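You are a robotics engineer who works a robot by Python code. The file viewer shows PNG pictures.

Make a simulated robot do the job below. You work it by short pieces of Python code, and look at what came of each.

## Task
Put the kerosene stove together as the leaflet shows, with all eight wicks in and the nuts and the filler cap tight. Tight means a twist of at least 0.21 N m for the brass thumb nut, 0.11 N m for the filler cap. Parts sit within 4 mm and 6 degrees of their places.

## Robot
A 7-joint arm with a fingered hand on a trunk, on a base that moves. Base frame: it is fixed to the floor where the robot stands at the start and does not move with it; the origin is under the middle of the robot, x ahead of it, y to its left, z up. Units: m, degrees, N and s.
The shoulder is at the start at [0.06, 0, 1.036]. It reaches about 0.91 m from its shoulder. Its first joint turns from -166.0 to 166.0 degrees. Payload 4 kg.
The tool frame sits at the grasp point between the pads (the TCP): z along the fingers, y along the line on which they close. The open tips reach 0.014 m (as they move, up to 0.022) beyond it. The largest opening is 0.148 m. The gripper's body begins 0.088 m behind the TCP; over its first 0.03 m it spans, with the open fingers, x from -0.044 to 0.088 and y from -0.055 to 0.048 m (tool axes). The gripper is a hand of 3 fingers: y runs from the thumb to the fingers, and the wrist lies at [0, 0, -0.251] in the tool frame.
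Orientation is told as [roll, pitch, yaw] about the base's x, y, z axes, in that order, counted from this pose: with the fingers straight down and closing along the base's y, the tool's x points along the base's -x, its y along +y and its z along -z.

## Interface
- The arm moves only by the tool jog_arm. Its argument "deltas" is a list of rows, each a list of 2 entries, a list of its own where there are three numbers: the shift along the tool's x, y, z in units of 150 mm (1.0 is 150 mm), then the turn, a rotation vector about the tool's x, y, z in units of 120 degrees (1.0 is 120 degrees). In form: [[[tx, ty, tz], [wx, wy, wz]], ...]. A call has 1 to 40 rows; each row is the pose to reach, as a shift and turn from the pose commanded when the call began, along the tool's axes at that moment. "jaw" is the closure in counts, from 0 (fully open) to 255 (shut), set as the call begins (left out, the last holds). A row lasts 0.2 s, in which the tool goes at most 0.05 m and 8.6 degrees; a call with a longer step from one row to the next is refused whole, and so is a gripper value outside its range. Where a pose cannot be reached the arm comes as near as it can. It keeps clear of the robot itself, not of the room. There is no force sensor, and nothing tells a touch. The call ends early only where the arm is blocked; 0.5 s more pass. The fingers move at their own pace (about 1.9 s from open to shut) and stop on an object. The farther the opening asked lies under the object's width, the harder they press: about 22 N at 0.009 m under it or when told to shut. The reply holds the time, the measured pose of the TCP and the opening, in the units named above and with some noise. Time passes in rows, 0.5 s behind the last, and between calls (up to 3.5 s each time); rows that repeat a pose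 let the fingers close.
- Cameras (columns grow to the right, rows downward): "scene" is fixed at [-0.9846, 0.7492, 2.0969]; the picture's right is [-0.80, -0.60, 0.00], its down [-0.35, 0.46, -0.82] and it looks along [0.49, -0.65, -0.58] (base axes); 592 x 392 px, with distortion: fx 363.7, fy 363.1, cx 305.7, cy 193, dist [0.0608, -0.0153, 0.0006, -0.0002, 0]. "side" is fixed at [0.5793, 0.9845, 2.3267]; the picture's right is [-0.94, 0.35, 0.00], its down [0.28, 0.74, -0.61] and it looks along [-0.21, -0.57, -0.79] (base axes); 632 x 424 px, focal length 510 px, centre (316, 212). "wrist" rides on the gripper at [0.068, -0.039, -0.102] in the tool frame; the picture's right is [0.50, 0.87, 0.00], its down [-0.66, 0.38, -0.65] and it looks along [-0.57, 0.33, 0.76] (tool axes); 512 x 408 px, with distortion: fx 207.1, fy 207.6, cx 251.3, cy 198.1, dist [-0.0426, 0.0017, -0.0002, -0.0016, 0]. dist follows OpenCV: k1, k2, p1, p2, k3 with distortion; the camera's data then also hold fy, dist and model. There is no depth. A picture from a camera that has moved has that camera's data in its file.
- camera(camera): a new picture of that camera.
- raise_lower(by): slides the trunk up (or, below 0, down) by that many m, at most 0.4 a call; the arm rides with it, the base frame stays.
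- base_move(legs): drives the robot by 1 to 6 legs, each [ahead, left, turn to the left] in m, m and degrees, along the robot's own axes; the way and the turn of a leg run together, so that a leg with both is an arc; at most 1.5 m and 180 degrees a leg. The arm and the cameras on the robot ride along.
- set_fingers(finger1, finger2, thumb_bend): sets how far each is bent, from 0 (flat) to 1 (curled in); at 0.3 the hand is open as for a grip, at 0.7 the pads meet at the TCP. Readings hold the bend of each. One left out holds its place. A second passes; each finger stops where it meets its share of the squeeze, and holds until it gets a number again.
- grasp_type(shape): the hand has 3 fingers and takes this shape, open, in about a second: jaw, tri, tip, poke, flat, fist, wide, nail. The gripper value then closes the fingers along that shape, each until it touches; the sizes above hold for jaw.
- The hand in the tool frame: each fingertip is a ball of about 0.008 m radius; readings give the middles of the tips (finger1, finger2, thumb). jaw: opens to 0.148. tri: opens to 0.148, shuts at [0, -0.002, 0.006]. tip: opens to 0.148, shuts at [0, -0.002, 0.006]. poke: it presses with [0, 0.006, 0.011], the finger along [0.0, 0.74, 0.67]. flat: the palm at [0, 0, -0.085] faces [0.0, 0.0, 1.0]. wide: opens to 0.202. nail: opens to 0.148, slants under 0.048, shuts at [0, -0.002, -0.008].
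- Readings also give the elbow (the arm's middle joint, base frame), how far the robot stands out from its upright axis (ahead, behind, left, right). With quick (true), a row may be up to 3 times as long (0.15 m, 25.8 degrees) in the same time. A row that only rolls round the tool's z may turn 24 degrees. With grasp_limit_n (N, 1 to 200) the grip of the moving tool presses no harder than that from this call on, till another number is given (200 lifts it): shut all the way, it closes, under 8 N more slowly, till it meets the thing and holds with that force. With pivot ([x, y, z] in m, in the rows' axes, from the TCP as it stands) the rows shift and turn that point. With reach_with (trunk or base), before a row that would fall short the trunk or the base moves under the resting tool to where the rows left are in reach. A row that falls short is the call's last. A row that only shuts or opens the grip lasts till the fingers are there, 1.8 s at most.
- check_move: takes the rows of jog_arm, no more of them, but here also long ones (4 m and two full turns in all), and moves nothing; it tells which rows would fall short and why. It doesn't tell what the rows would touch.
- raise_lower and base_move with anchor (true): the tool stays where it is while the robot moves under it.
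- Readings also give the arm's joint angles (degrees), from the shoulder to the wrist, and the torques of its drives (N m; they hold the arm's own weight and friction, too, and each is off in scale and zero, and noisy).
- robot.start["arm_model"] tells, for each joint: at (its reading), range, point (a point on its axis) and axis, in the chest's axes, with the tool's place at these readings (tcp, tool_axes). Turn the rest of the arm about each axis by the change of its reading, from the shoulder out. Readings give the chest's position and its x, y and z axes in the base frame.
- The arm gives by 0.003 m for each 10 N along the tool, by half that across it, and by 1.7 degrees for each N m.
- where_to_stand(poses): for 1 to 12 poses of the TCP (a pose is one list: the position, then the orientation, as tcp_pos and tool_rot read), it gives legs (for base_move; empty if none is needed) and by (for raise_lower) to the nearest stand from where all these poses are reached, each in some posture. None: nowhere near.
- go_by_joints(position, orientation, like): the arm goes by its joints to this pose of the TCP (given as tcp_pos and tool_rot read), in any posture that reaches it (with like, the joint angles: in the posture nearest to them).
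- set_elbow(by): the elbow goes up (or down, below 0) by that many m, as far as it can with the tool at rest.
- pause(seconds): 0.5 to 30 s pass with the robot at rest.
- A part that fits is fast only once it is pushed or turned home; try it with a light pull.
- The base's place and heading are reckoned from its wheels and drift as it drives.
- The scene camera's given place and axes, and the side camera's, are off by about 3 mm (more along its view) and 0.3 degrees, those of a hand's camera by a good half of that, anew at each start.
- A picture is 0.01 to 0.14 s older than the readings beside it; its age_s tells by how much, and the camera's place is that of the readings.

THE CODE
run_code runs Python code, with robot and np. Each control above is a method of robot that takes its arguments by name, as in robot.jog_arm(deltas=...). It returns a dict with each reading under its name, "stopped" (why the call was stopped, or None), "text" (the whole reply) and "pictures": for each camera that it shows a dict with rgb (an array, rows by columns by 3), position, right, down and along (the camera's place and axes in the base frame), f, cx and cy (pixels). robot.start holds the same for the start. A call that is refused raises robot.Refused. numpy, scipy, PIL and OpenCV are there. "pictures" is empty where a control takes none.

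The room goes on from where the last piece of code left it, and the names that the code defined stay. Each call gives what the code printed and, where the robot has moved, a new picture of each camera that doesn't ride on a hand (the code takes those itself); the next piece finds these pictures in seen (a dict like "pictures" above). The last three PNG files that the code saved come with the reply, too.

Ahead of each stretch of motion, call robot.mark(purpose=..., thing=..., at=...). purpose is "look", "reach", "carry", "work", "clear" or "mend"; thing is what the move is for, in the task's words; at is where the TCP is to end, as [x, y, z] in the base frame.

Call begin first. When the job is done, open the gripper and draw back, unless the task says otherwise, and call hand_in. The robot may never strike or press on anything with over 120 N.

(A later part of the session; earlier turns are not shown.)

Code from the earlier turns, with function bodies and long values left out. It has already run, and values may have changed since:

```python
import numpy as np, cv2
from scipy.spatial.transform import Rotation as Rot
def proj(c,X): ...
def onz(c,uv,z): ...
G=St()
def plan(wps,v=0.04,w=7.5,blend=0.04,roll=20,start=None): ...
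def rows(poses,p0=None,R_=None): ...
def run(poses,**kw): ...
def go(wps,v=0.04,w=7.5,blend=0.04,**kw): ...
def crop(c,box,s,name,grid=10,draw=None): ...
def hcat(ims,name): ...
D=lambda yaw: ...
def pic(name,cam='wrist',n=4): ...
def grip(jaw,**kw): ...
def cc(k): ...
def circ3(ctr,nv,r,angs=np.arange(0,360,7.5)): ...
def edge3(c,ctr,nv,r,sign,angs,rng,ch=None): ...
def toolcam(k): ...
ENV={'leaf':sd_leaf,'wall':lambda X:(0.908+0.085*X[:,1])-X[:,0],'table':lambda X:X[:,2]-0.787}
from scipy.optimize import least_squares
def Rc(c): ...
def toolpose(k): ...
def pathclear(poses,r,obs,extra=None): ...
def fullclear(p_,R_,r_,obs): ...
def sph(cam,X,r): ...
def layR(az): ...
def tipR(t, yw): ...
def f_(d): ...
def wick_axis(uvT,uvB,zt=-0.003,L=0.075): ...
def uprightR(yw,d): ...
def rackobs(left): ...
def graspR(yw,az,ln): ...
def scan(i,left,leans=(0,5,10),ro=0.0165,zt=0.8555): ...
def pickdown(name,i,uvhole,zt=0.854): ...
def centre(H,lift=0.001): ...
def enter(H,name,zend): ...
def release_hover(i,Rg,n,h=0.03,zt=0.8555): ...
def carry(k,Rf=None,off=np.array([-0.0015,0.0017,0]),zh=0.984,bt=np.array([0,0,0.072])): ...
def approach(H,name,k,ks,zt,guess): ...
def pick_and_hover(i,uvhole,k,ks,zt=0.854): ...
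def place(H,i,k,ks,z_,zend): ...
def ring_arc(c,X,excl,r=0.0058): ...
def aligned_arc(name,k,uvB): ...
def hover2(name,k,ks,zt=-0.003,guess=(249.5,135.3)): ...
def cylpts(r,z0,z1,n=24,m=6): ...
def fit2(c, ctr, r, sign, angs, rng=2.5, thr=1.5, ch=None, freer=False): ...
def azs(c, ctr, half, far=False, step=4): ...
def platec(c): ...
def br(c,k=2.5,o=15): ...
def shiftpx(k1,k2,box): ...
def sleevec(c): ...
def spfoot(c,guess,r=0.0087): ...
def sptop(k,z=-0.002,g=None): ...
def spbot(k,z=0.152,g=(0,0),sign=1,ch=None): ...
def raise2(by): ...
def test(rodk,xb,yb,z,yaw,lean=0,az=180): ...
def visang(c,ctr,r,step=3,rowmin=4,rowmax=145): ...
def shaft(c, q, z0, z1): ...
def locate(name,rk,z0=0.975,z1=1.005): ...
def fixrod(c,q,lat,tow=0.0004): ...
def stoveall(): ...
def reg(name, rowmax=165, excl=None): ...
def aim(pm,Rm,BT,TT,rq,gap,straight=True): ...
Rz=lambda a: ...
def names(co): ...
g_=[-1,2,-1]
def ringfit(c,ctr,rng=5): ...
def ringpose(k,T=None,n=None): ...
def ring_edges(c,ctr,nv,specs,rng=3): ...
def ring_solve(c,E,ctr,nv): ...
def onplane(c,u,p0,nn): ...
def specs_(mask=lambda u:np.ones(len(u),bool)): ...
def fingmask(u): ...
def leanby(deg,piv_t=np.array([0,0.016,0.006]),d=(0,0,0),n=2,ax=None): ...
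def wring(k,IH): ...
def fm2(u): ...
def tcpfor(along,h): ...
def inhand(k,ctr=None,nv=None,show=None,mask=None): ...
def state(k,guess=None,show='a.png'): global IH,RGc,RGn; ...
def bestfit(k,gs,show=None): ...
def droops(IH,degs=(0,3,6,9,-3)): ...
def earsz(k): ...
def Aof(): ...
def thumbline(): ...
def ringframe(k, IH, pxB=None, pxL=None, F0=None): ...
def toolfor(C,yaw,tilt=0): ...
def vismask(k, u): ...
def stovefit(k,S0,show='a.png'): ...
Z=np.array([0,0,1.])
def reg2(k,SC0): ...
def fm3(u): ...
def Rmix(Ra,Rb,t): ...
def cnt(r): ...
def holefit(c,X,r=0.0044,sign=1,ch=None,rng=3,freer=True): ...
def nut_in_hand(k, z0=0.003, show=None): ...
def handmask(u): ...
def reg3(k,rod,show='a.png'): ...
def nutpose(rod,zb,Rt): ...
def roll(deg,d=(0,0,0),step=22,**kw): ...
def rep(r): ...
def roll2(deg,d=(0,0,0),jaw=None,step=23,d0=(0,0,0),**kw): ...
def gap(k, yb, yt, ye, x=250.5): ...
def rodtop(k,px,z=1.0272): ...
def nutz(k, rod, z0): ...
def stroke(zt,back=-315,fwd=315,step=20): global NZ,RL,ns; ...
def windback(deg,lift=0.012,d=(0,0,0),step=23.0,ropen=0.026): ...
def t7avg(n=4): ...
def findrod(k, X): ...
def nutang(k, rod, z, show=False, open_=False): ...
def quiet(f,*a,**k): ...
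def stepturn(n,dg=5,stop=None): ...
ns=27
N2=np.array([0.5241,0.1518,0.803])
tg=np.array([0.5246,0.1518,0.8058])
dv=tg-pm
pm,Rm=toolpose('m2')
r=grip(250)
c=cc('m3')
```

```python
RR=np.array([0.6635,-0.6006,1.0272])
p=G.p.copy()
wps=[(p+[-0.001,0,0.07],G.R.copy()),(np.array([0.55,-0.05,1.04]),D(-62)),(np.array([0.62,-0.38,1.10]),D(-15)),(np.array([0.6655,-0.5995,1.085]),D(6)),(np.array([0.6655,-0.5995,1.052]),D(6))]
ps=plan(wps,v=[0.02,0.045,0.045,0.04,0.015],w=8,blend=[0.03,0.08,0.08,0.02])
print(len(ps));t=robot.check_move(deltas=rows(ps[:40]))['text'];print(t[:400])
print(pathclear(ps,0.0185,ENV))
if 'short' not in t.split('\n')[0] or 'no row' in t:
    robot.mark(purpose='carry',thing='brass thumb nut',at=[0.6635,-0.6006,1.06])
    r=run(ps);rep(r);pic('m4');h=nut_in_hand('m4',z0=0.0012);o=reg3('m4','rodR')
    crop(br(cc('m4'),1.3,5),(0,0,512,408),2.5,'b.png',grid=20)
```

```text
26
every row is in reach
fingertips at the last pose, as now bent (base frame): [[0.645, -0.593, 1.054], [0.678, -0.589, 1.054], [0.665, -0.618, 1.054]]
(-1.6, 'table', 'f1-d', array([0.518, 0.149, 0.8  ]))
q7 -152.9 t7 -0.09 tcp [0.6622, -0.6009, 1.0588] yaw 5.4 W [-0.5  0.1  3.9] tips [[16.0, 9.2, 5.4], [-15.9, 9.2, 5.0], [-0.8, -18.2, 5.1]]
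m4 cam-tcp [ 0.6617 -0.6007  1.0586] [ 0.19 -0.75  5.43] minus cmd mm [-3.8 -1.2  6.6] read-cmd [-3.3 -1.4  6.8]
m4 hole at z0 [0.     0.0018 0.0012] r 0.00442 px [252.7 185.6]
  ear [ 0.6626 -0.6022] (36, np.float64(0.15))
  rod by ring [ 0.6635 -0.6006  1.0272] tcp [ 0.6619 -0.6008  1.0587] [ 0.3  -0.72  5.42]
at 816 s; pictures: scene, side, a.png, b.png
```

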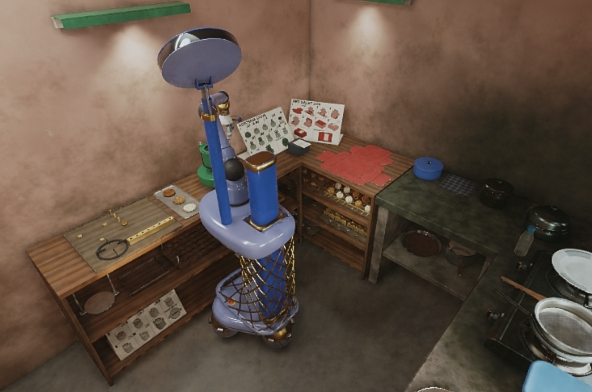

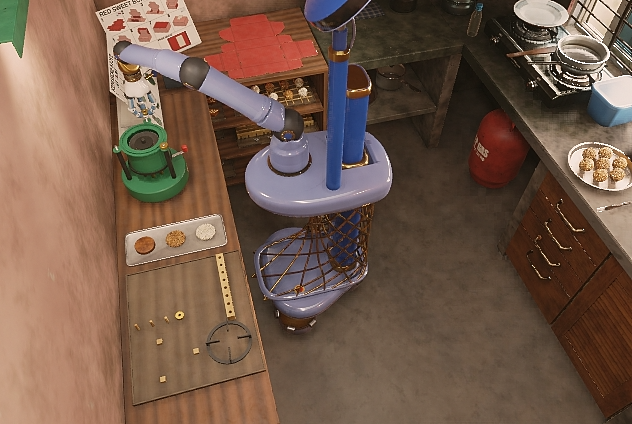

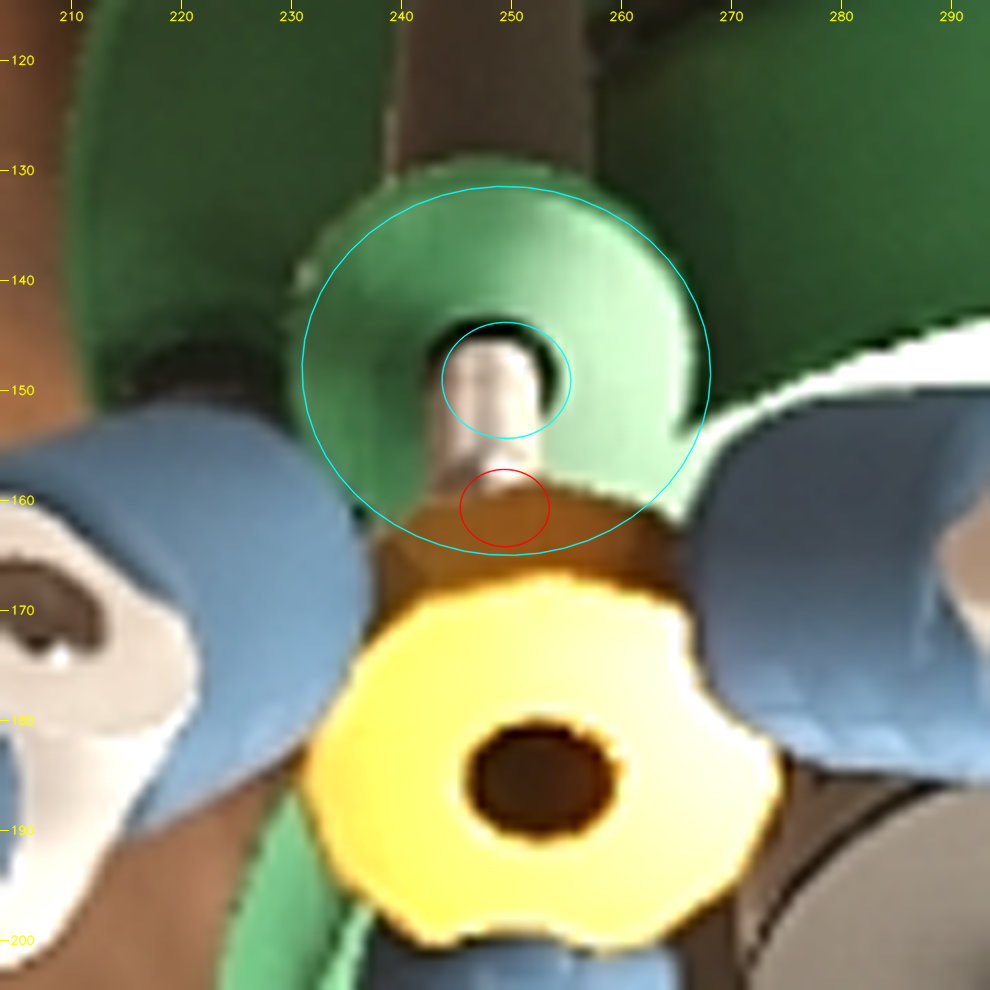

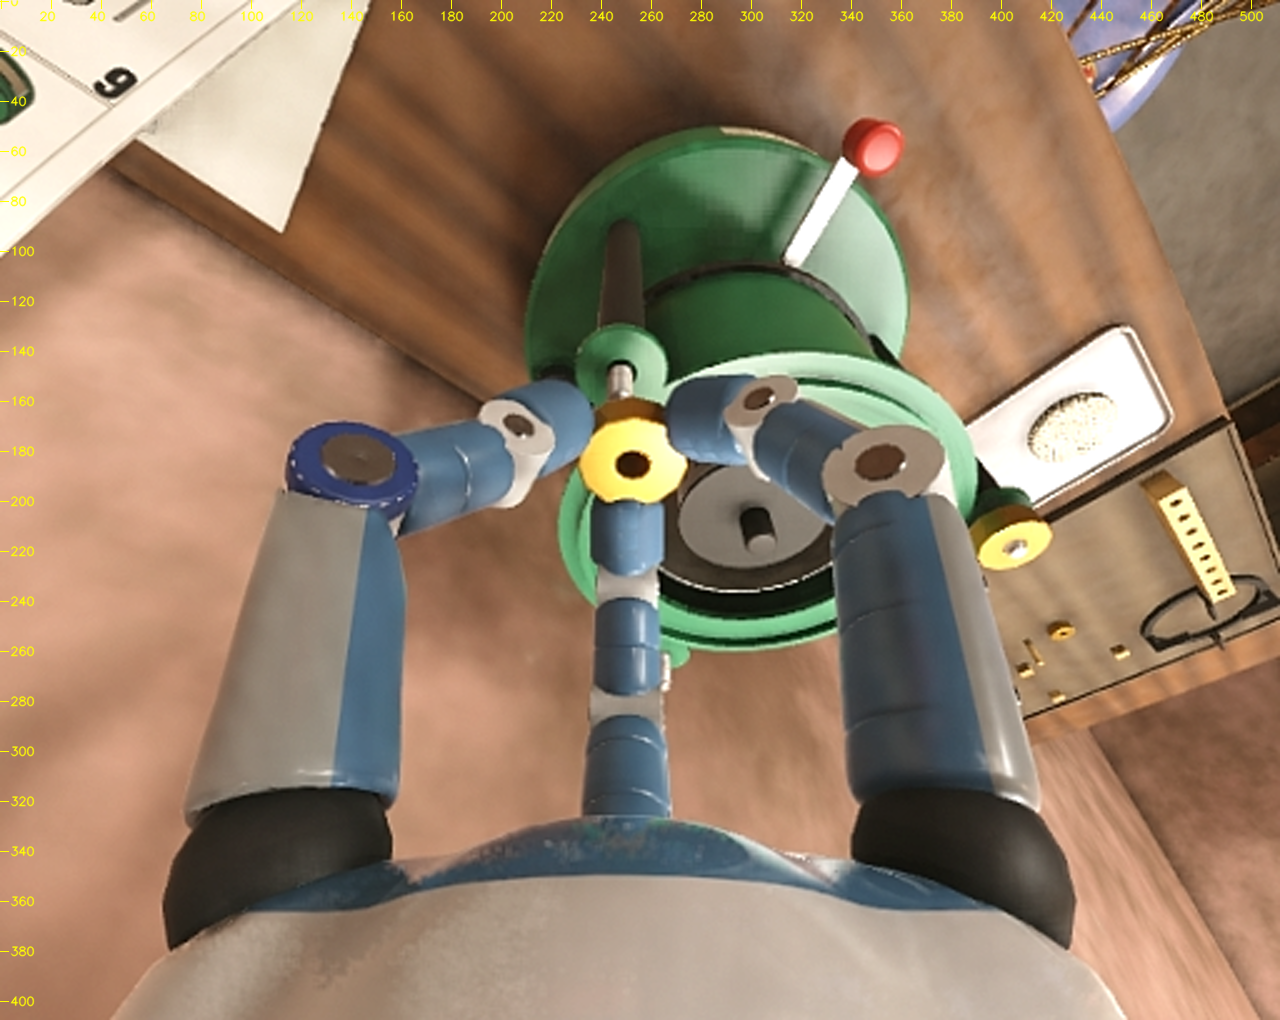

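```python
def tiltfit(k,z0,show=None):
    # top-face outline + hole + near bottom edge -> pose of the nut in the tool frame
    c=toolcam(k);h=quiet(nut_in_hand,k,z0);x=np.r_[h,0,0]
    for it in range(3):
        Q=Rot.from_rotvec([x[3],x[4],0]).as_matrix();nv=Q@[0,0,-1.];ctr=x[:3]
        A_=np.arange(0,360,3.);P=circ3(ctr,nv,0.0133,A_);d=P-ctr;az=np.degrees(np.arctan2(d[:,1],d[:,0]))
        rel=(az+30+180)%360-180
        m=(np.abs(rel)<26)|((np.abs(rel)>92)&(np.abs(rel)<148))
        u1,g1=edge3(c,ctr,nv,0.0133,0,A_[m],1.8,[1,1,0]);u1=u1[g1>8]
        u2,g2=edge3(c,ctr,nv,0.0045,1,A_[::3],1.5);u2=u2[g2>5]
        mb=np.abs(rel)<38
        u3,g3=edge3(c,ctr-nv*0.0102,nv,0.0133,0,A_[mb],2,[1,-1,0]);u3=u3[g3>4]
        def f(y):
            n_=Rot.from_rotvec([y[3],y[4],0]).as_matrix()@[0,0,-1.];o=[]
            for u,cz,r_,sg in ((u1,0,0.0133,2e-4),(u2,0,0.0045,2e-4),(u3,-0.0102,0.0133,2e-4)):
                c0=y[:3]+n_*cz;o.append((np.linalg.norm(onplane(c,u,c0,n_)-c0,axis=1)-r_)/sg)
            return np.r_[np.concatenate(o),(y[2]-z0)/0.0003]
        x=least_squares(f,x,loss='soft_l1',x_scale=[1e-3]*3+[.05]*2).x
    nv=Rot.from_rotvec([x[3],x[4],0]).as_matrix()@[0,0,-1.]
    print(k,'top',x[:3].round(4),'tilt',np.degrees(x[3:]).round(1),'bottom',(x[:3]-nv*0.014).round(4),len(u1),len(u2),len(u3))
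    return x,nv
ims=[]
for k,z0 in (('n4',0.001),('m3',0.0012),('m4',0.0012)):
    x,nv=tiltfit(k,z0);ims.append(crop(br(toolcam(k),1.0,0),(225,140,280,205),11,None,grid=10,draw=[(circ3(x[:3],nv,0.0133),),(circ3(x[:3]-nv*0.0102,nv,0.0133),(255,0,0))]))
hcat(ims,'a.png')
hcat([crop(br(toolcam(k),1.0,0),(225,140,280,205),11,None,grid=10) for k in ('n4','m3','m4')],'b.png')
```

```text
n4 top [0.0008 0.0008 0.0005] tilt [ 2.4 -0.4] bottom [0.0007 0.0003 0.0145] 55 40 21
m3 top [0.     0.0009 0.0019] tilt [ 0.5 -1.7] bottom [-0.0004  0.0008  0.0158] 55 40 25
m4 top [0.0004 0.0017 0.0008] tilt [ 1.  -1.3] bottom [0.0001 0.0014 0.0148] 55 40 25
at 816 s; pictures: a.png, b.png
```

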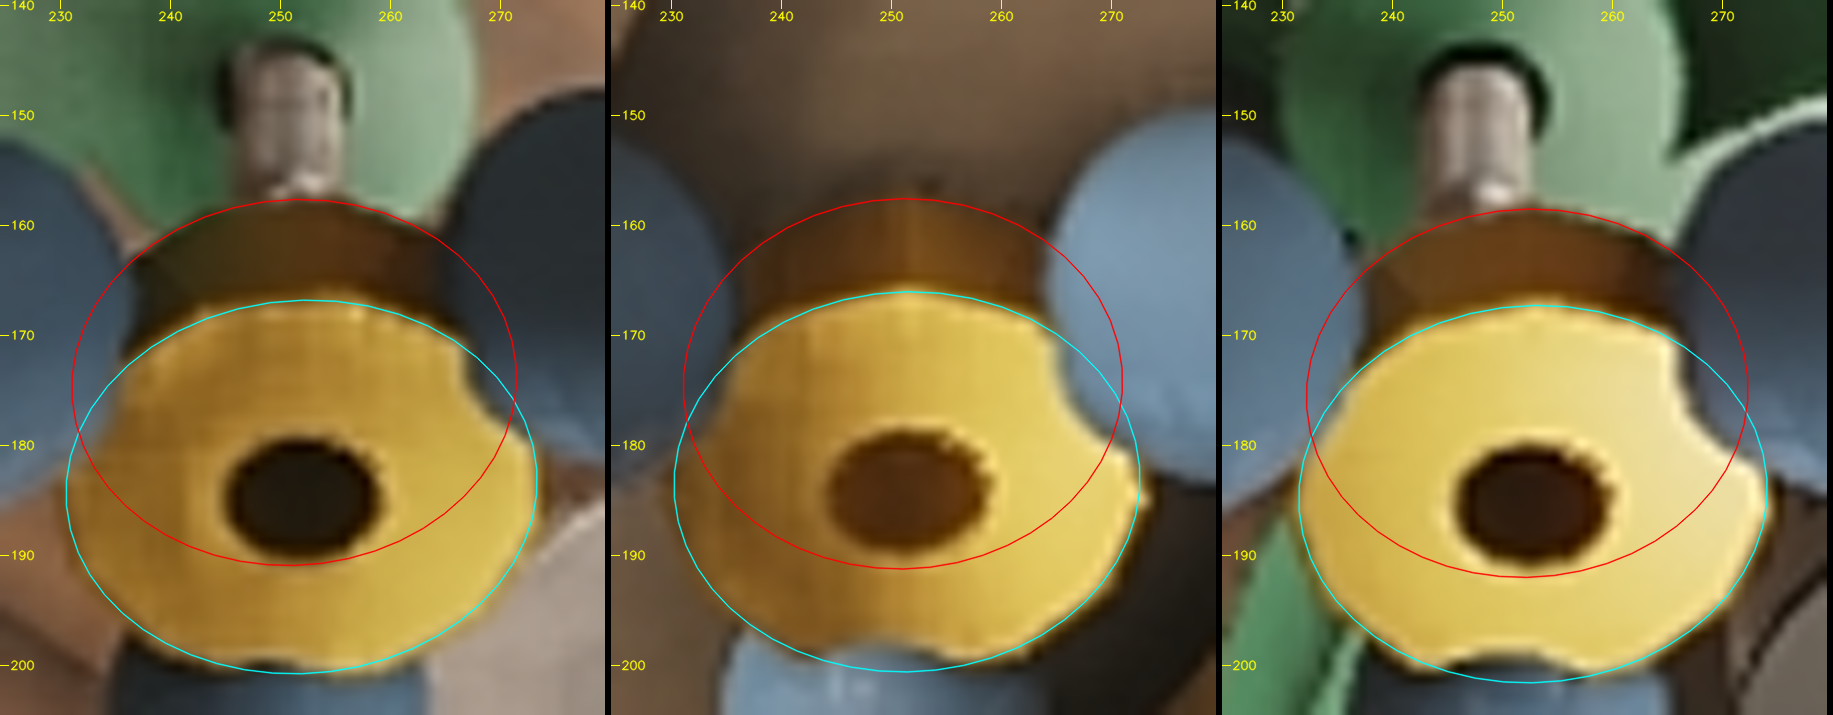

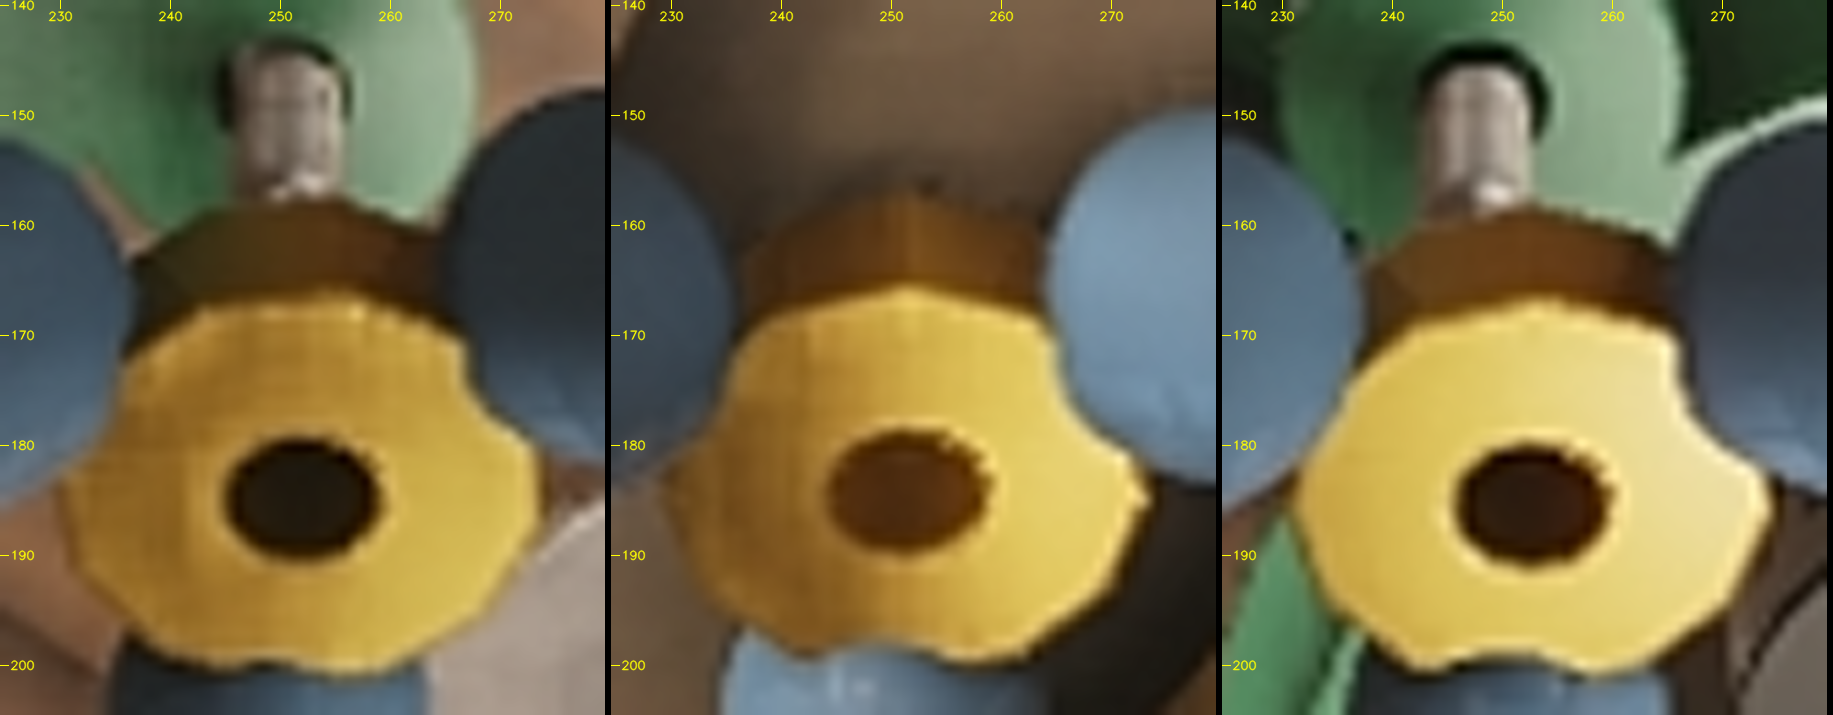

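```python
c=cc('m4');pm,Rm=toolpose('m4')
NB=np.array([0.0003,0.0014,0.0148])
X=onz(c,(247.9,148.9),1.0096);print('rod',X,'knob',onz(c,(304,216),1.0065),'rodL',onz(c,(406,218.5),1.0272))
A2=np.arange(0,360,4.);Pe=circ3(X,Z,0.0047,A2);uu=proj(c,Pe);v=uu[:,1]<150
s=fit2(c,X,0.0047,1,A2[v],rng=1.5,thr=4,ch=g_);print('hole',s[:4])
RR=np.r_[0.5*(X[:2]+s[0][:2]),1.0272]
Rt=G.R@(Rm.T@D(5.4))   # level the hand
tg=nutpose(RR,1.0292,D(5.4));dv=tg-pm;print(tg,dv)
robot.mark(purpose='carry',thing='brass thumb nut',at=[0.6632,-0.603,1.044])
r=run([(G.p+dv*[1,1,0.5],Rt),(G.p+dv,Rt)]);rep(r);pic('m5');pm,Rm=toolpose('m5');c=cc('m5')
print('nut bottom',pm+Rm@NB,'rod',RR)
crop(br(c,1.3,5),(210,120,290,205),11,'a.png',grid=10,draw=[(circ3(np.r_[RR[:2],1.0096],Z,0.0149),),(circ3(np.r_[RR[:2],1.0096],Z,0.0047),)]);
```

```text
rod [ 0.6641 -0.6017  1.0096] knob [ 0.6959 -0.506   1.0065] rodL [ 0.6273 -0.4405  1.0272]
hole (array([ 0.6643, -0.6016,  1.0096]), np.float64(0.00469996745451849), 51, np.float64(0.15))
[ 0.6646 -0.6031  1.044 ] [ 0.0027 -0.0023 -0.0147]
q7 -153.2 t7 -0.1 tcp [0.6659, -0.6024, 1.0454] yaw 5.4 W [-0.3  0.2  3.8] tips [[16.0, 9.2, 5.4], [-15.9, 9.2, 5.0], [-0.8, -18.2, 5.1]]
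m5 cam-tcp [ 0.6667 -0.6017  1.0449] [-0.27 -0.08  5.42] minus cmd mm [-1.5  0.   7.6] read-cmd [-2.3 -0.6  8.1]
nut bottom [ 0.6659 -0.6007  1.0304] rod [ 0.6642 -0.6017  1.0272]
at 816 s; pictures: scene, side, a.png
```

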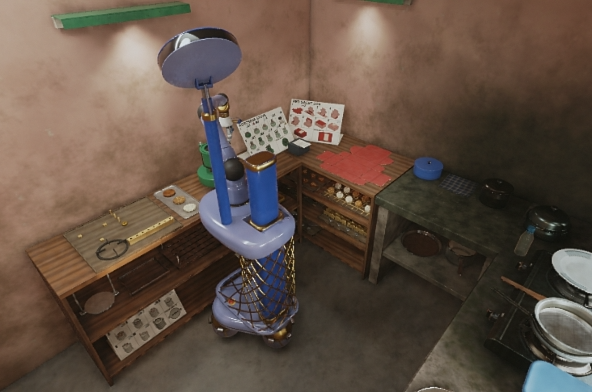

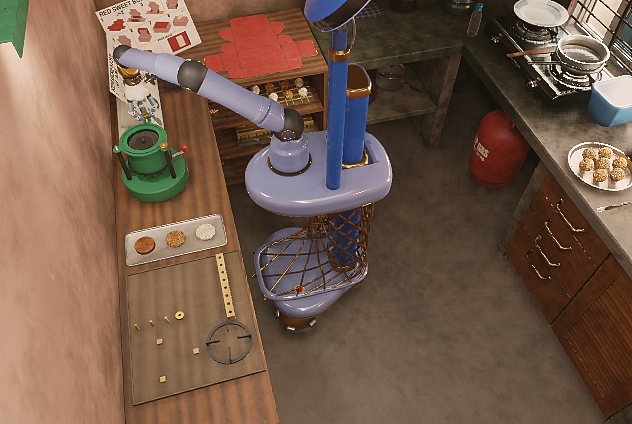

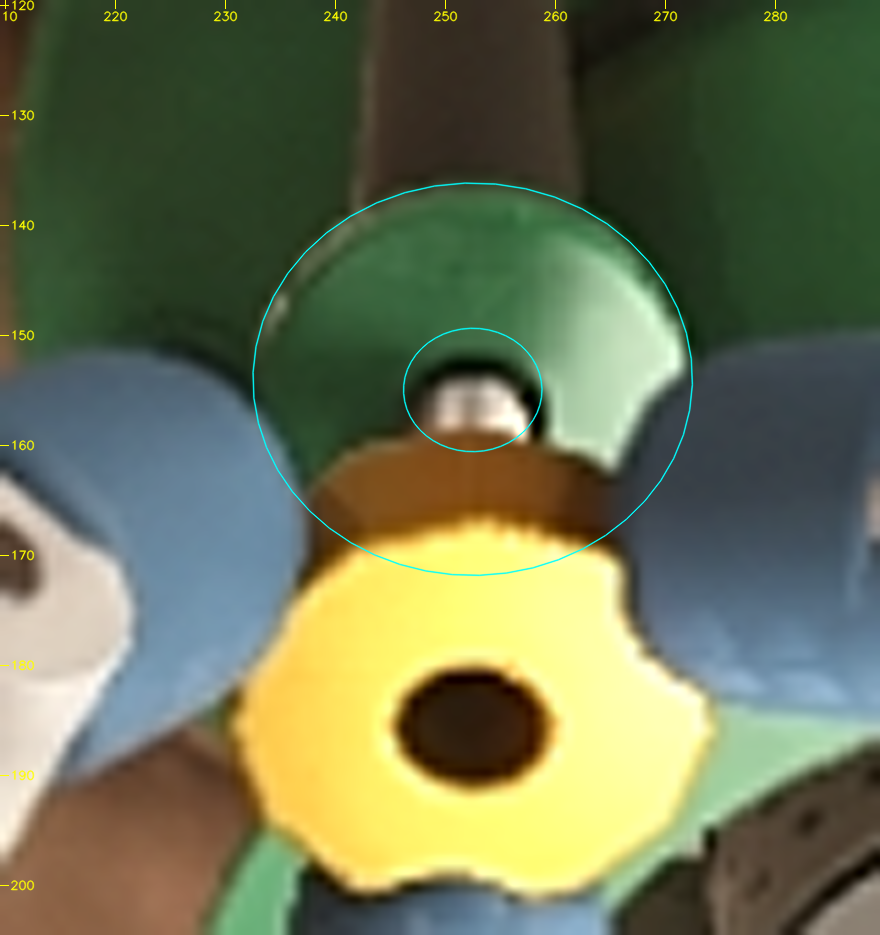

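```python
def earhole(k,px,ymax):
    c=cc(k);pm,Rm=toolpose(k);X=onz(c,px,1.0096);A2=np.arange(0,360,4.);uu=proj(c,circ3(X,Z,0.0047,A2));v=uu[:,1]<ymax
    s=fit2(c,X,0.0047,1,A2[v],rng=1.5,thr=4,ch=g_);nb=pm+Rm@NB
    print(k,'by px',X,'hole',s[0],s[2:4],'px',proj(c,s[0])[0].round(1),'nut bottom',nb,'rod-nut',((s[0]-nb)[:2]*1e3).round(1),((X-nb)[:2]*1e3).round(1));return s[0],nb
X,nb=earhole('m5',(252.8,157.8),158.5)
for z in (1.0086,1.0106): print(onz(cc('m5'),proj(cc('m5'),X)[0],z)-X)
hcat([crop(br(toolcam(k),1.2,0),(225,130,280,205),11,None,grid=10) for k in ('n5','m5')],'b.png')
print(toolpose('n5')[0],toolpose('n6')[0])
```

```text
m5 by px [ 0.6659 -0.6001  1.0096] hole [ 0.666  -0.6004  1.0096] (49, np.float64(0.08)) px [252.5 157.6] nut bottom [ 0.6659 -0.6007  1.0304] rod-nut [0.1 0.3] [0.1 0.6]
[ 0.0005  0.0003 -0.001 ]
[-0.0005 -0.0003  0.001 ]
[ 0.645  -0.4513  1.0369] [ 0.646  -0.4513  1.0272]
at 816 s; pictures: b.png
```

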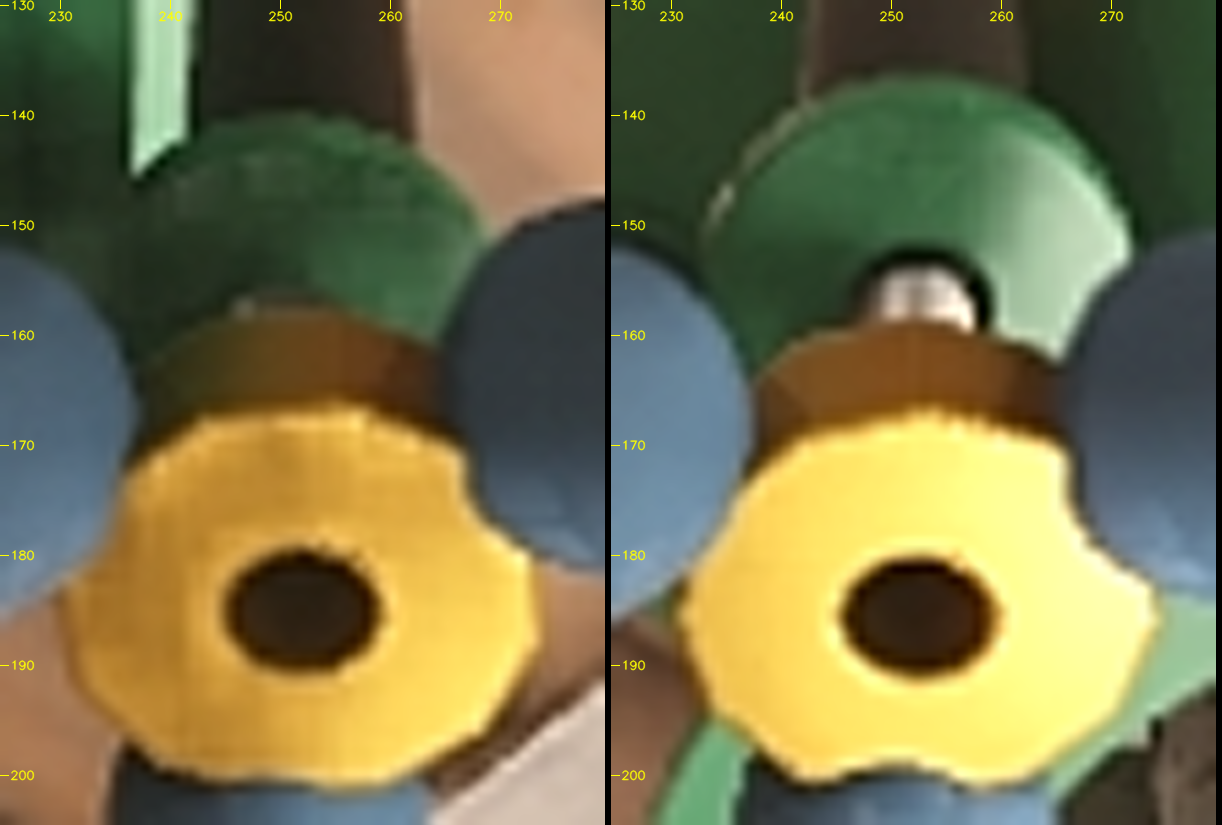

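```python
RR=np.array([0.6656,-0.6006,1.0272])
robot.mark(purpose='carry',thing='brass thumb nut',at=[0.666,-0.602,1.028])
r=run([(G.p+[0,0.0002,-0.004*i],G.R.copy()) for i in (1,2)]);rep(r);dz=r['tcp_pos'][2]-G.p[2];print(dz)
pic('m6');x,nv=tiltfit('m6',0.001)
if dz<0.0100 and abs(np.degrees(x[3:])).max()<5:
    r=run([(G.p+[0,0,-0.0032*i],G.R.copy()) for i in (1,2,3)]);rep(r);pic('m7');x,nv=tiltfit('m7',0.001)
hcat([crop(br(toolcam(k),1.2,0),(225,130,280,205),11,None,grid=10) for k in ('m5','m6','m7') if k in G.pics],'b.png')
```

```text
q7 -153.4 t7 -0.08 tcp [0.6663, -0.6012, 1.037] yaw 5.4 W [-0.3 -0.   3.3] tips [[16.0, 9.2, 5.4], [-16.2, 9.8, 5.2], [-0.8, -18.2, 5.1]]
0.00771027264047075
m6 cam-tcp [ 0.6653 -0.6026  1.0366] [-0.24 -0.12  5.39] minus cmd mm [-2.9 -1.   7.3] read-cmd [-1.9  0.4  7.7]
m6 top [0.0003 0.0015 0.0007] tilt [ 2.2 -1.1] bottom [0.0001 0.001  0.0147] 55 40 25
q7 -153.6 t7 -0.08 tcp [0.6653, -0.6035, 1.0302] yaw 5.4 W [-1.1  0.6 -0. ] tips [[16.0, 9.2, 5.4], [-16.2, 9.8, 5.2], [-0.8, -18.2, 5.1]]
m7 cam-tcp [ 0.6659 -0.6018  1.0298] [-0.16 -0.14  5.41] minus cmd mm [-2.3 -0.3 10.2] read-cmd [-2.9 -1.9 10.5]
m7 top [0.     0.0015 0.0001] tilt [ 1.2 -1. ] bottom [-0.0002  0.0012  0.0141] 55 40 25
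at 818 s; pictures: scene, side, b.png
```

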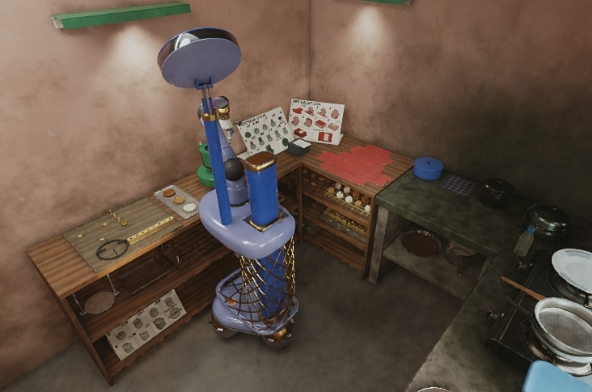

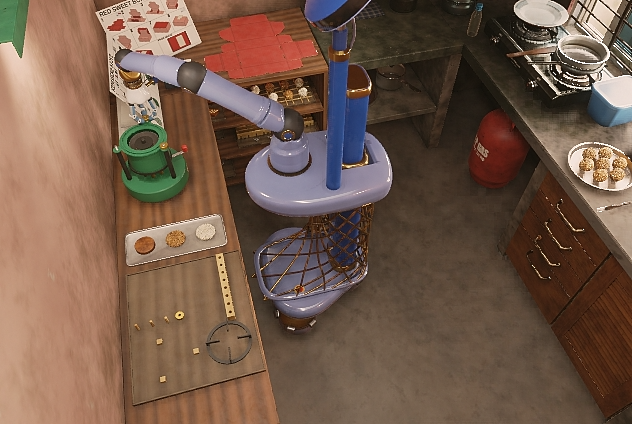

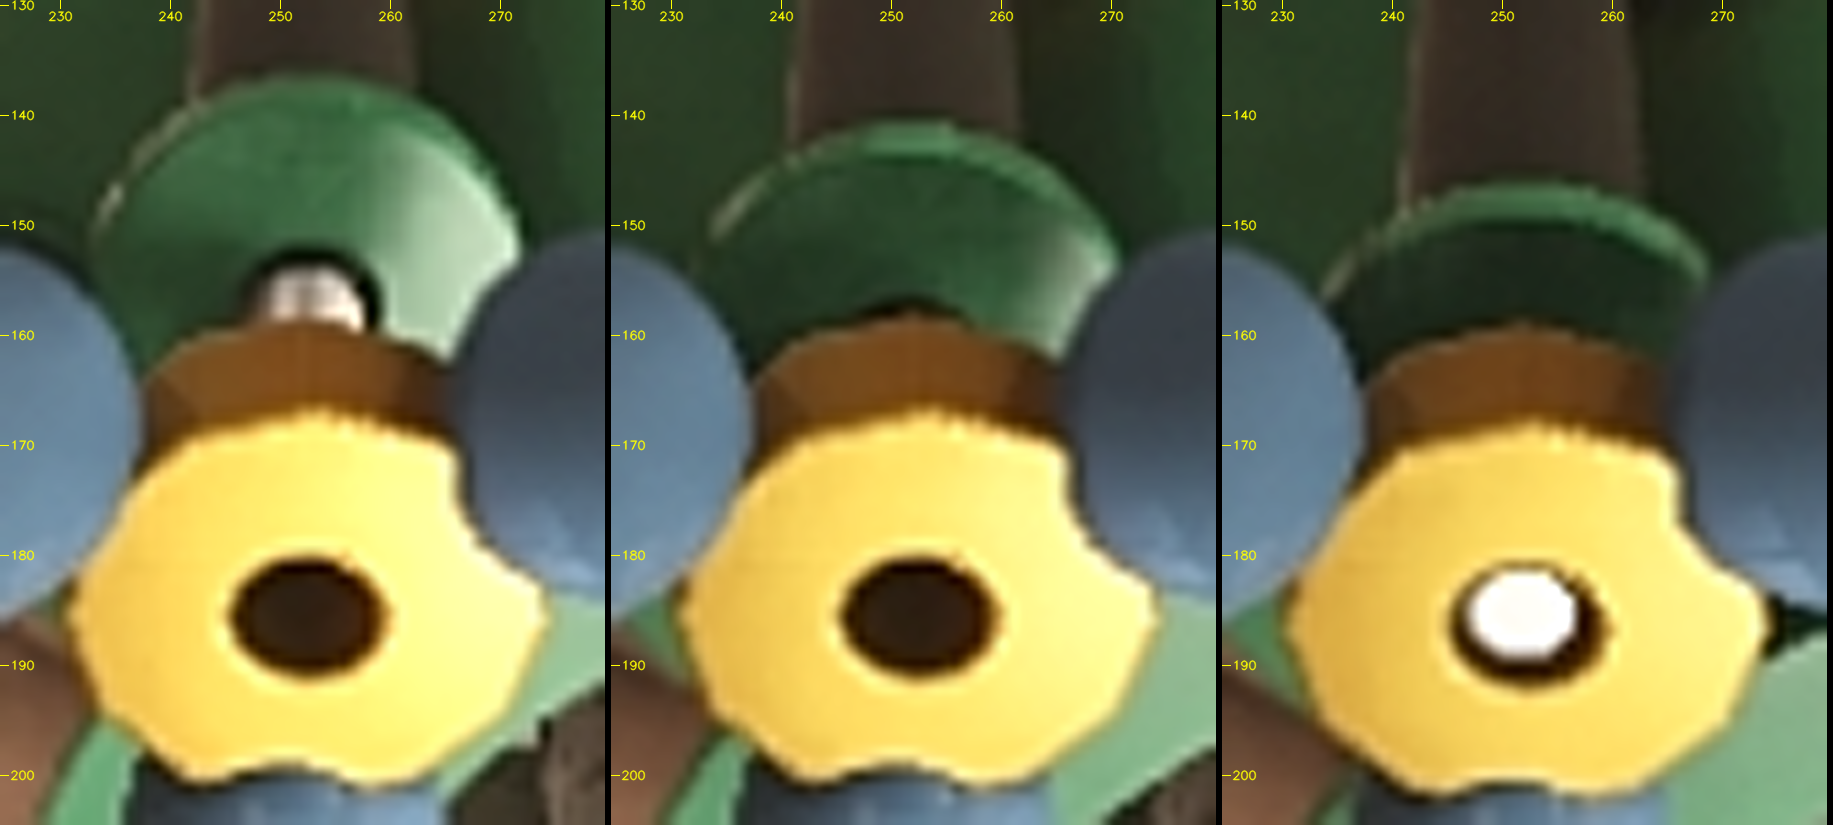

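```python
robot.mark(purpose='work',thing='brass thumb nut',at=[0.666,-0.602,1.029])
print(robot.check_move(deltas=[[[0,0,0],[0,0,22*i/120]] for i in range(1,16)])['text'][:200])
r=roll2(330,d0=(0,0,0.001),d=(0,0,-0.0005),step=20);rep(r);pic('m8')
RR=np.array([0.6656,-0.6006,1.0285]);X,pm=findrod('m8',RR);print(nutz('m8',X,1.029))
hcat([crop(br(toolcam(k),1.2,0),(215,130,290,215),10,None,grid=10) for k in ('m7','m8')],'b.png')
```

```text
every row is in reach
fingertips at the last pose, as now bent (base frame): [[0.647, -0.603, 1.022], [0.673, -0.584, 1.022], [0.676, -0.617, 1.022]]
q7 161.9 t7 -0.08 tcp [0.6645, -0.6015, 1.0299] yaw 35.2 W [-1.5 -0.3  5. ] tips [[15.4, 9.7, 3.6], [-15.7, 9.1, 5.0], [-0.2, -19.2, 4.5]]
m8 cam-tcp [ 0.6657 -0.6028  1.0289] [-0.22 -0.14 35.36] minus cmd mm [-2.5 -1.2  8.7] read-cmd [-3.7  0.1  9.7]
m8 rod [ 0.6654 -0.6006] res 0.06 score 11.0 px [250.8 186.8] tcp z 1.0294 rod-tcp [0.3 1.5]
1.0289
at 822 s; pictures: scene, side, b.png
```

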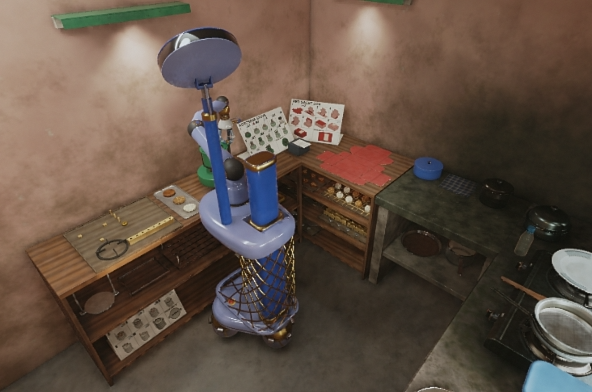

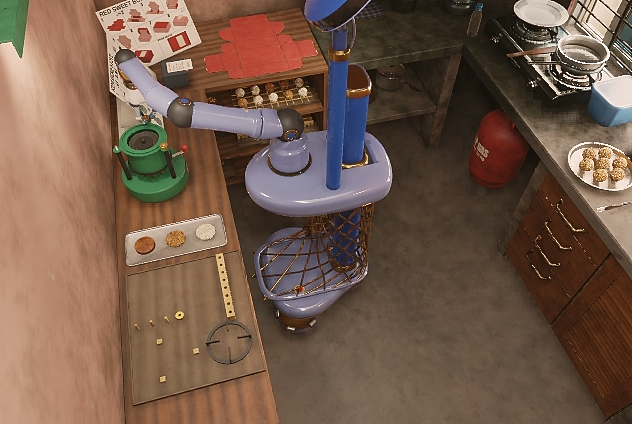

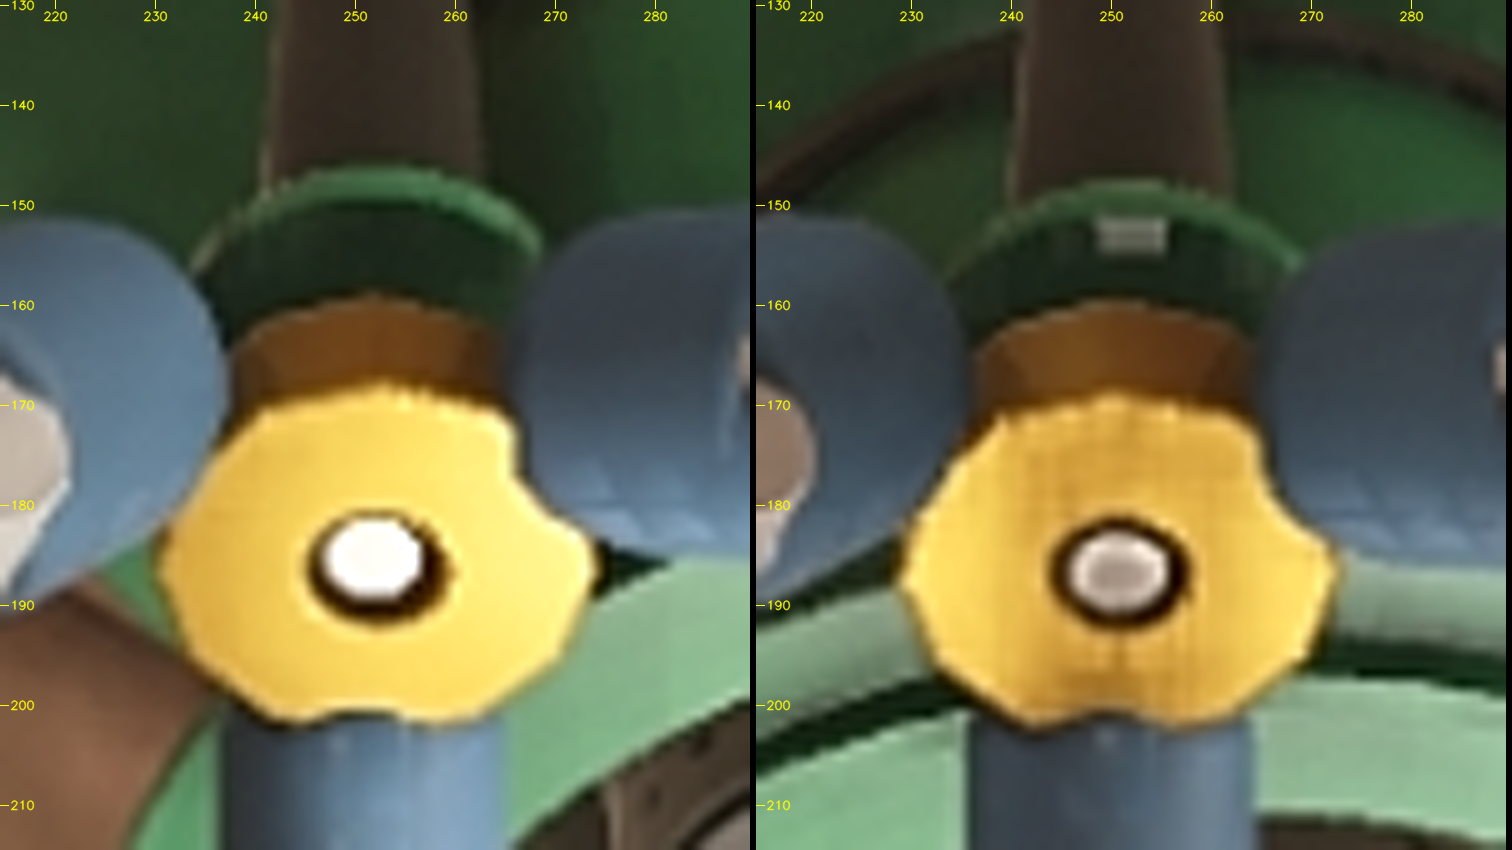

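```python
RL=np.array([0.6654,-0.6008,1.0285]);NZ=1.0287;G.pics['n%d'%ns]=G.pics['m8'];ns+=1
ok=stroke(zt=1.0302,back=-325,fwd=325);print(ok)
if ok: print(stroke(zt=1.0298,back=-325,fwd=325))
```

```text
n27 rod [ 0.6654 -0.6006] res 0.06 score 11.0 px [250.8 186.8] tcp z 1.0294 rod-tcp [0.3 1.5]
q7 -149.5 t7 -0.06 tcp [0.6663, -0.601, 1.028] yaw 0.5 W [-0.2  0.3  3.1] tips [[22.1, 12.6, 5.6], [-21.5, 12.3, 5.8], [0.1, -25.6, 5.9]]
n28 cam-tcp [ 0.665  -0.6025  1.0285] [-0.    0.    0.45] minus cmd mm [-3.2 -0.9  8.2] read-cmd [-1.9  0.6  7.7]
n28 rod [ 0.6665 -0.6009] res 0.05 score 13.3 px [250.7 187.5] tcp z 1.0282 rod-tcp [0.9 0.9]
nut top 1.0287
q7 162.1 t7 -0.06 tcp [0.6665, -0.601, 1.0257] yaw 35.4 W [-1.7 -0.9  7.8] tips [[17.0, 9.1, 5.7], [-16.3, 9.3, 5.6], [-0.3, -18.1, 5.0]]
n29 cam-tcp [ 0.6667 -0.6011  1.025 ] [ 0.01  0.28 35.32] minus cmd mm [-1.9  0.1  5.6] read-cmd [-2.1  0.1  6.3]
True
n29 rod [ 0.6655 -0.6013] res 0.1 score 11.5 px [251.7 188. ] tcp z 1.0253 rod-tcp [-1.1 -0.2]
q7 -149.5 t7 -0.07 tcp [0.6665, -0.6009, 1.03] yaw 0.8 W [-0.2  0.1  3.3] tips [[21.8, 13.0, 4.8], [-22.4, 12.4, 6.0], [0.0, -26.5, 6.9]]
n30 cam-tcp [ 0.6666 -0.6025  1.0306] [ 0.18 -0.12  0.73] minus cmd mm [-2.  -1.4  7.4] read-cmd [-2.1  0.2  6.9]
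n30 rod [ 0.6653 -0.6018] res 0.07 score 12.8 px [251.1 182.6] tcp z 1.0303 rod-tcp [-1.2 -0.1]
nut top 1.0278
q7 161.8 t7 -0.07 tcp [0.6662, -0.6014, 1.0291] yaw 35.3 W [-2.4 -2.   8. ] tips [[17.0, 9.2, 5.0], [-16.4, 8.8, 5.7], [-0.9, -18.1, 4.9]]
n31 cam-tcp [ 0.666  -0.6003  1.0288] [ 0.04 -0.05 35.42] minus cmd mm [-2.   0.8  6.5] read-cmd [-1.8 -0.2  6.9]
True
at 841 s; pictures: scene, side, s30.png, s32.png
```

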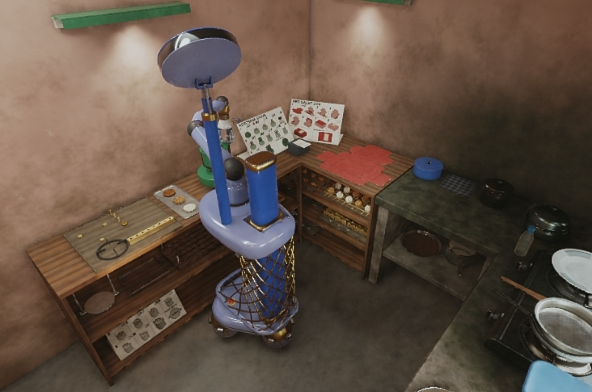

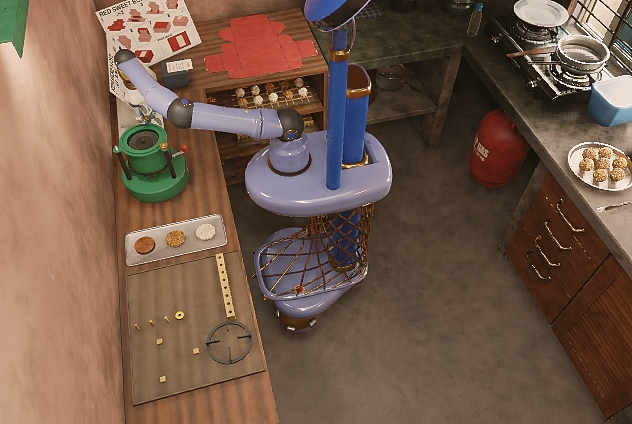

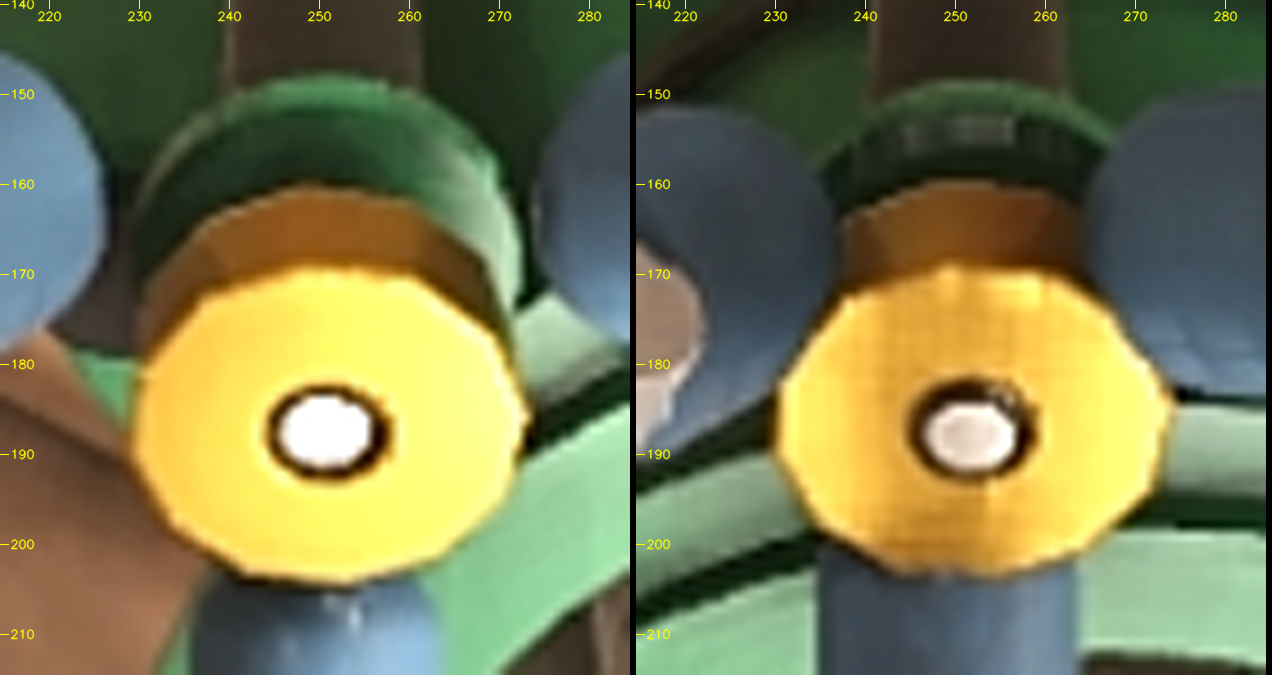

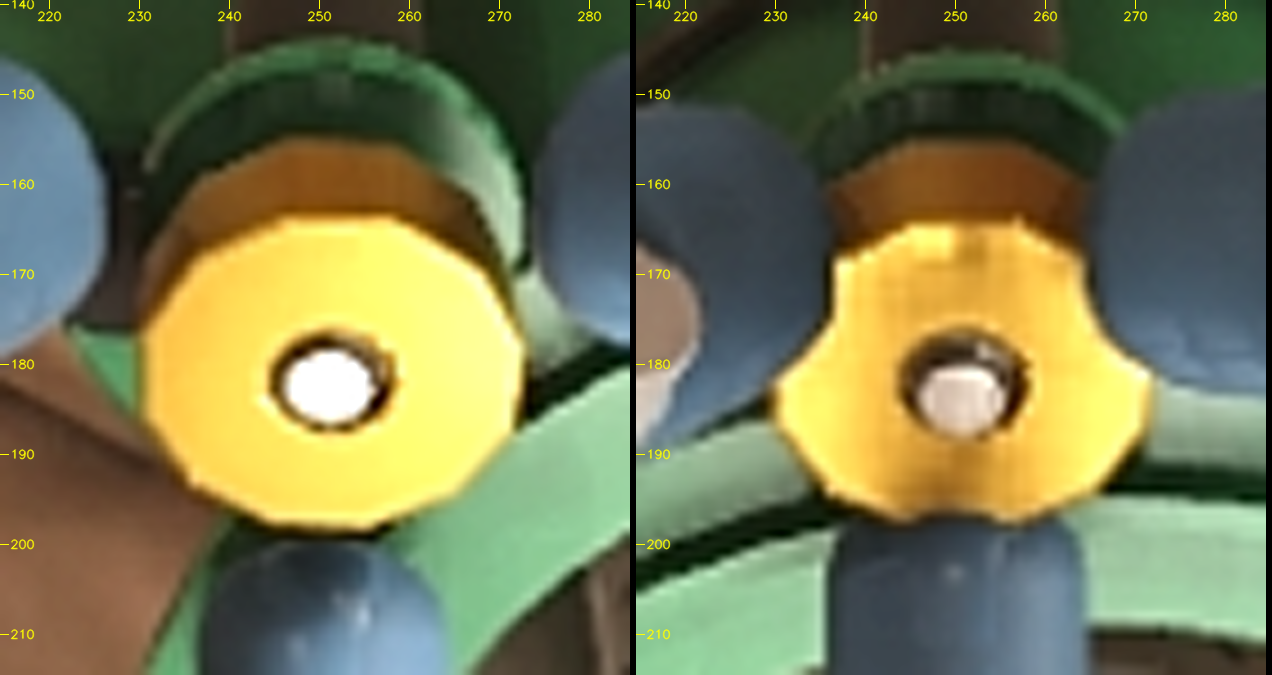

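```python
def relz(k):
    # how far the rod's end stands above the nut's top, from the offset between rod end and hole
    c=cc(k);X,pm=quiet(findrod,k,RL);best=None
    cz=nutz(k,X,X[2]-0.002);return round((X[2]-cz)*1e3,1)
def stroke2(zc,back=-325,fwd=325,step=20,ropen=0.025):
    global RL,NZ,ns
    r=windback(back,d=(0,0,zc-G.p[2]),ropen=ropen);rep(r);k='n%d'%ns;ns+=1;pic(k);X,pm=findrod(k,RL);dv=X-pm;print('rod above nut',relz(k))
    if np.linalg.norm(dv[:2])>0.003: print('off centre');return False
    RL=X
    r=roll2(fwd,d0=(0.5*dv[0],0.5*dv[1],0),d=(0,0,-0.001*fwd/360),jaw=250,step=step);rep(r);k2='n%d'%ns;ns+=1;pic(k2);findrod(k2,RL);print('rod above nut',relz(k2))
    hcat([crop(br(toolcam(q),1.2,0),(215,140,285,215),9,None,grid=10) for q in (k,k2)],'s%d.png'%ns)
    rr=np.linalg.norm(np.array(r['fingertips'])[:,:2],axis=1)
    return rr.min()>0.0155 and r['joint torques'][6]<0.03 and r['joint torques'][6]>-0.16
RL[2]=1.0275
print([ (k,relz(k)) for k in ('n28','n29','n30','n31')])
print(stroke2(1.0210))
```

```text
[('n28', np.float64(-0.1)), ('n29', np.float64(0.6)), ('n30', np.float64(0.8)), ('n31', np.float64(1.6))]
q7 -149.0 t7 -0.03 tcp [0.6657, -0.6009, 1.0286] yaw 0.5 W [-0.4  0.4  3.6] tips [[20.9, 11.4, 6.3], [-22.1, 12.2, 5.5], [-0.5, -24.7, 5.9]]
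n32 cam-tcp [ 0.6649 -0.6015  1.0286] [-0.26 -0.2   0.49] minus cmd mm [-3.1 -0.3  7.6] read-cmd [-2.3  0.3  7.6]
n32 rod [ 0.6659 -0.6011] res 0.07 score 10.5 px [249.8 185.3] tcp z 1.0286 rod-tcp [0.6 0.1]
rod above nut 2.1
q7 161.8 t7 -0.01 tcp [0.6647, -0.6016, 1.0273] yaw 35.4 W [ 1.6 -2.4  7.4] tips [[14.7, 9.5, 6.8], [-15.9, 10.6, 5.6], [-0.3, -18.2, 5.8]]
n33 cam-tcp [ 0.6654 -0.6018  1.0263] [ 0.02  0.08 35.36] minus cmd mm [-2.9 -0.7  6.2] read-cmd [-3.6 -0.4  7.2]
n33 rod [ 0.6653 -0.6019] res 0.07 score 8.0 px [249.6 186.3] tcp z 1.0268 rod-tcp [ 0.3 -0.2]
rod above nut 2.8
True
at 851 s; pictures: scene, side, s34.png
```

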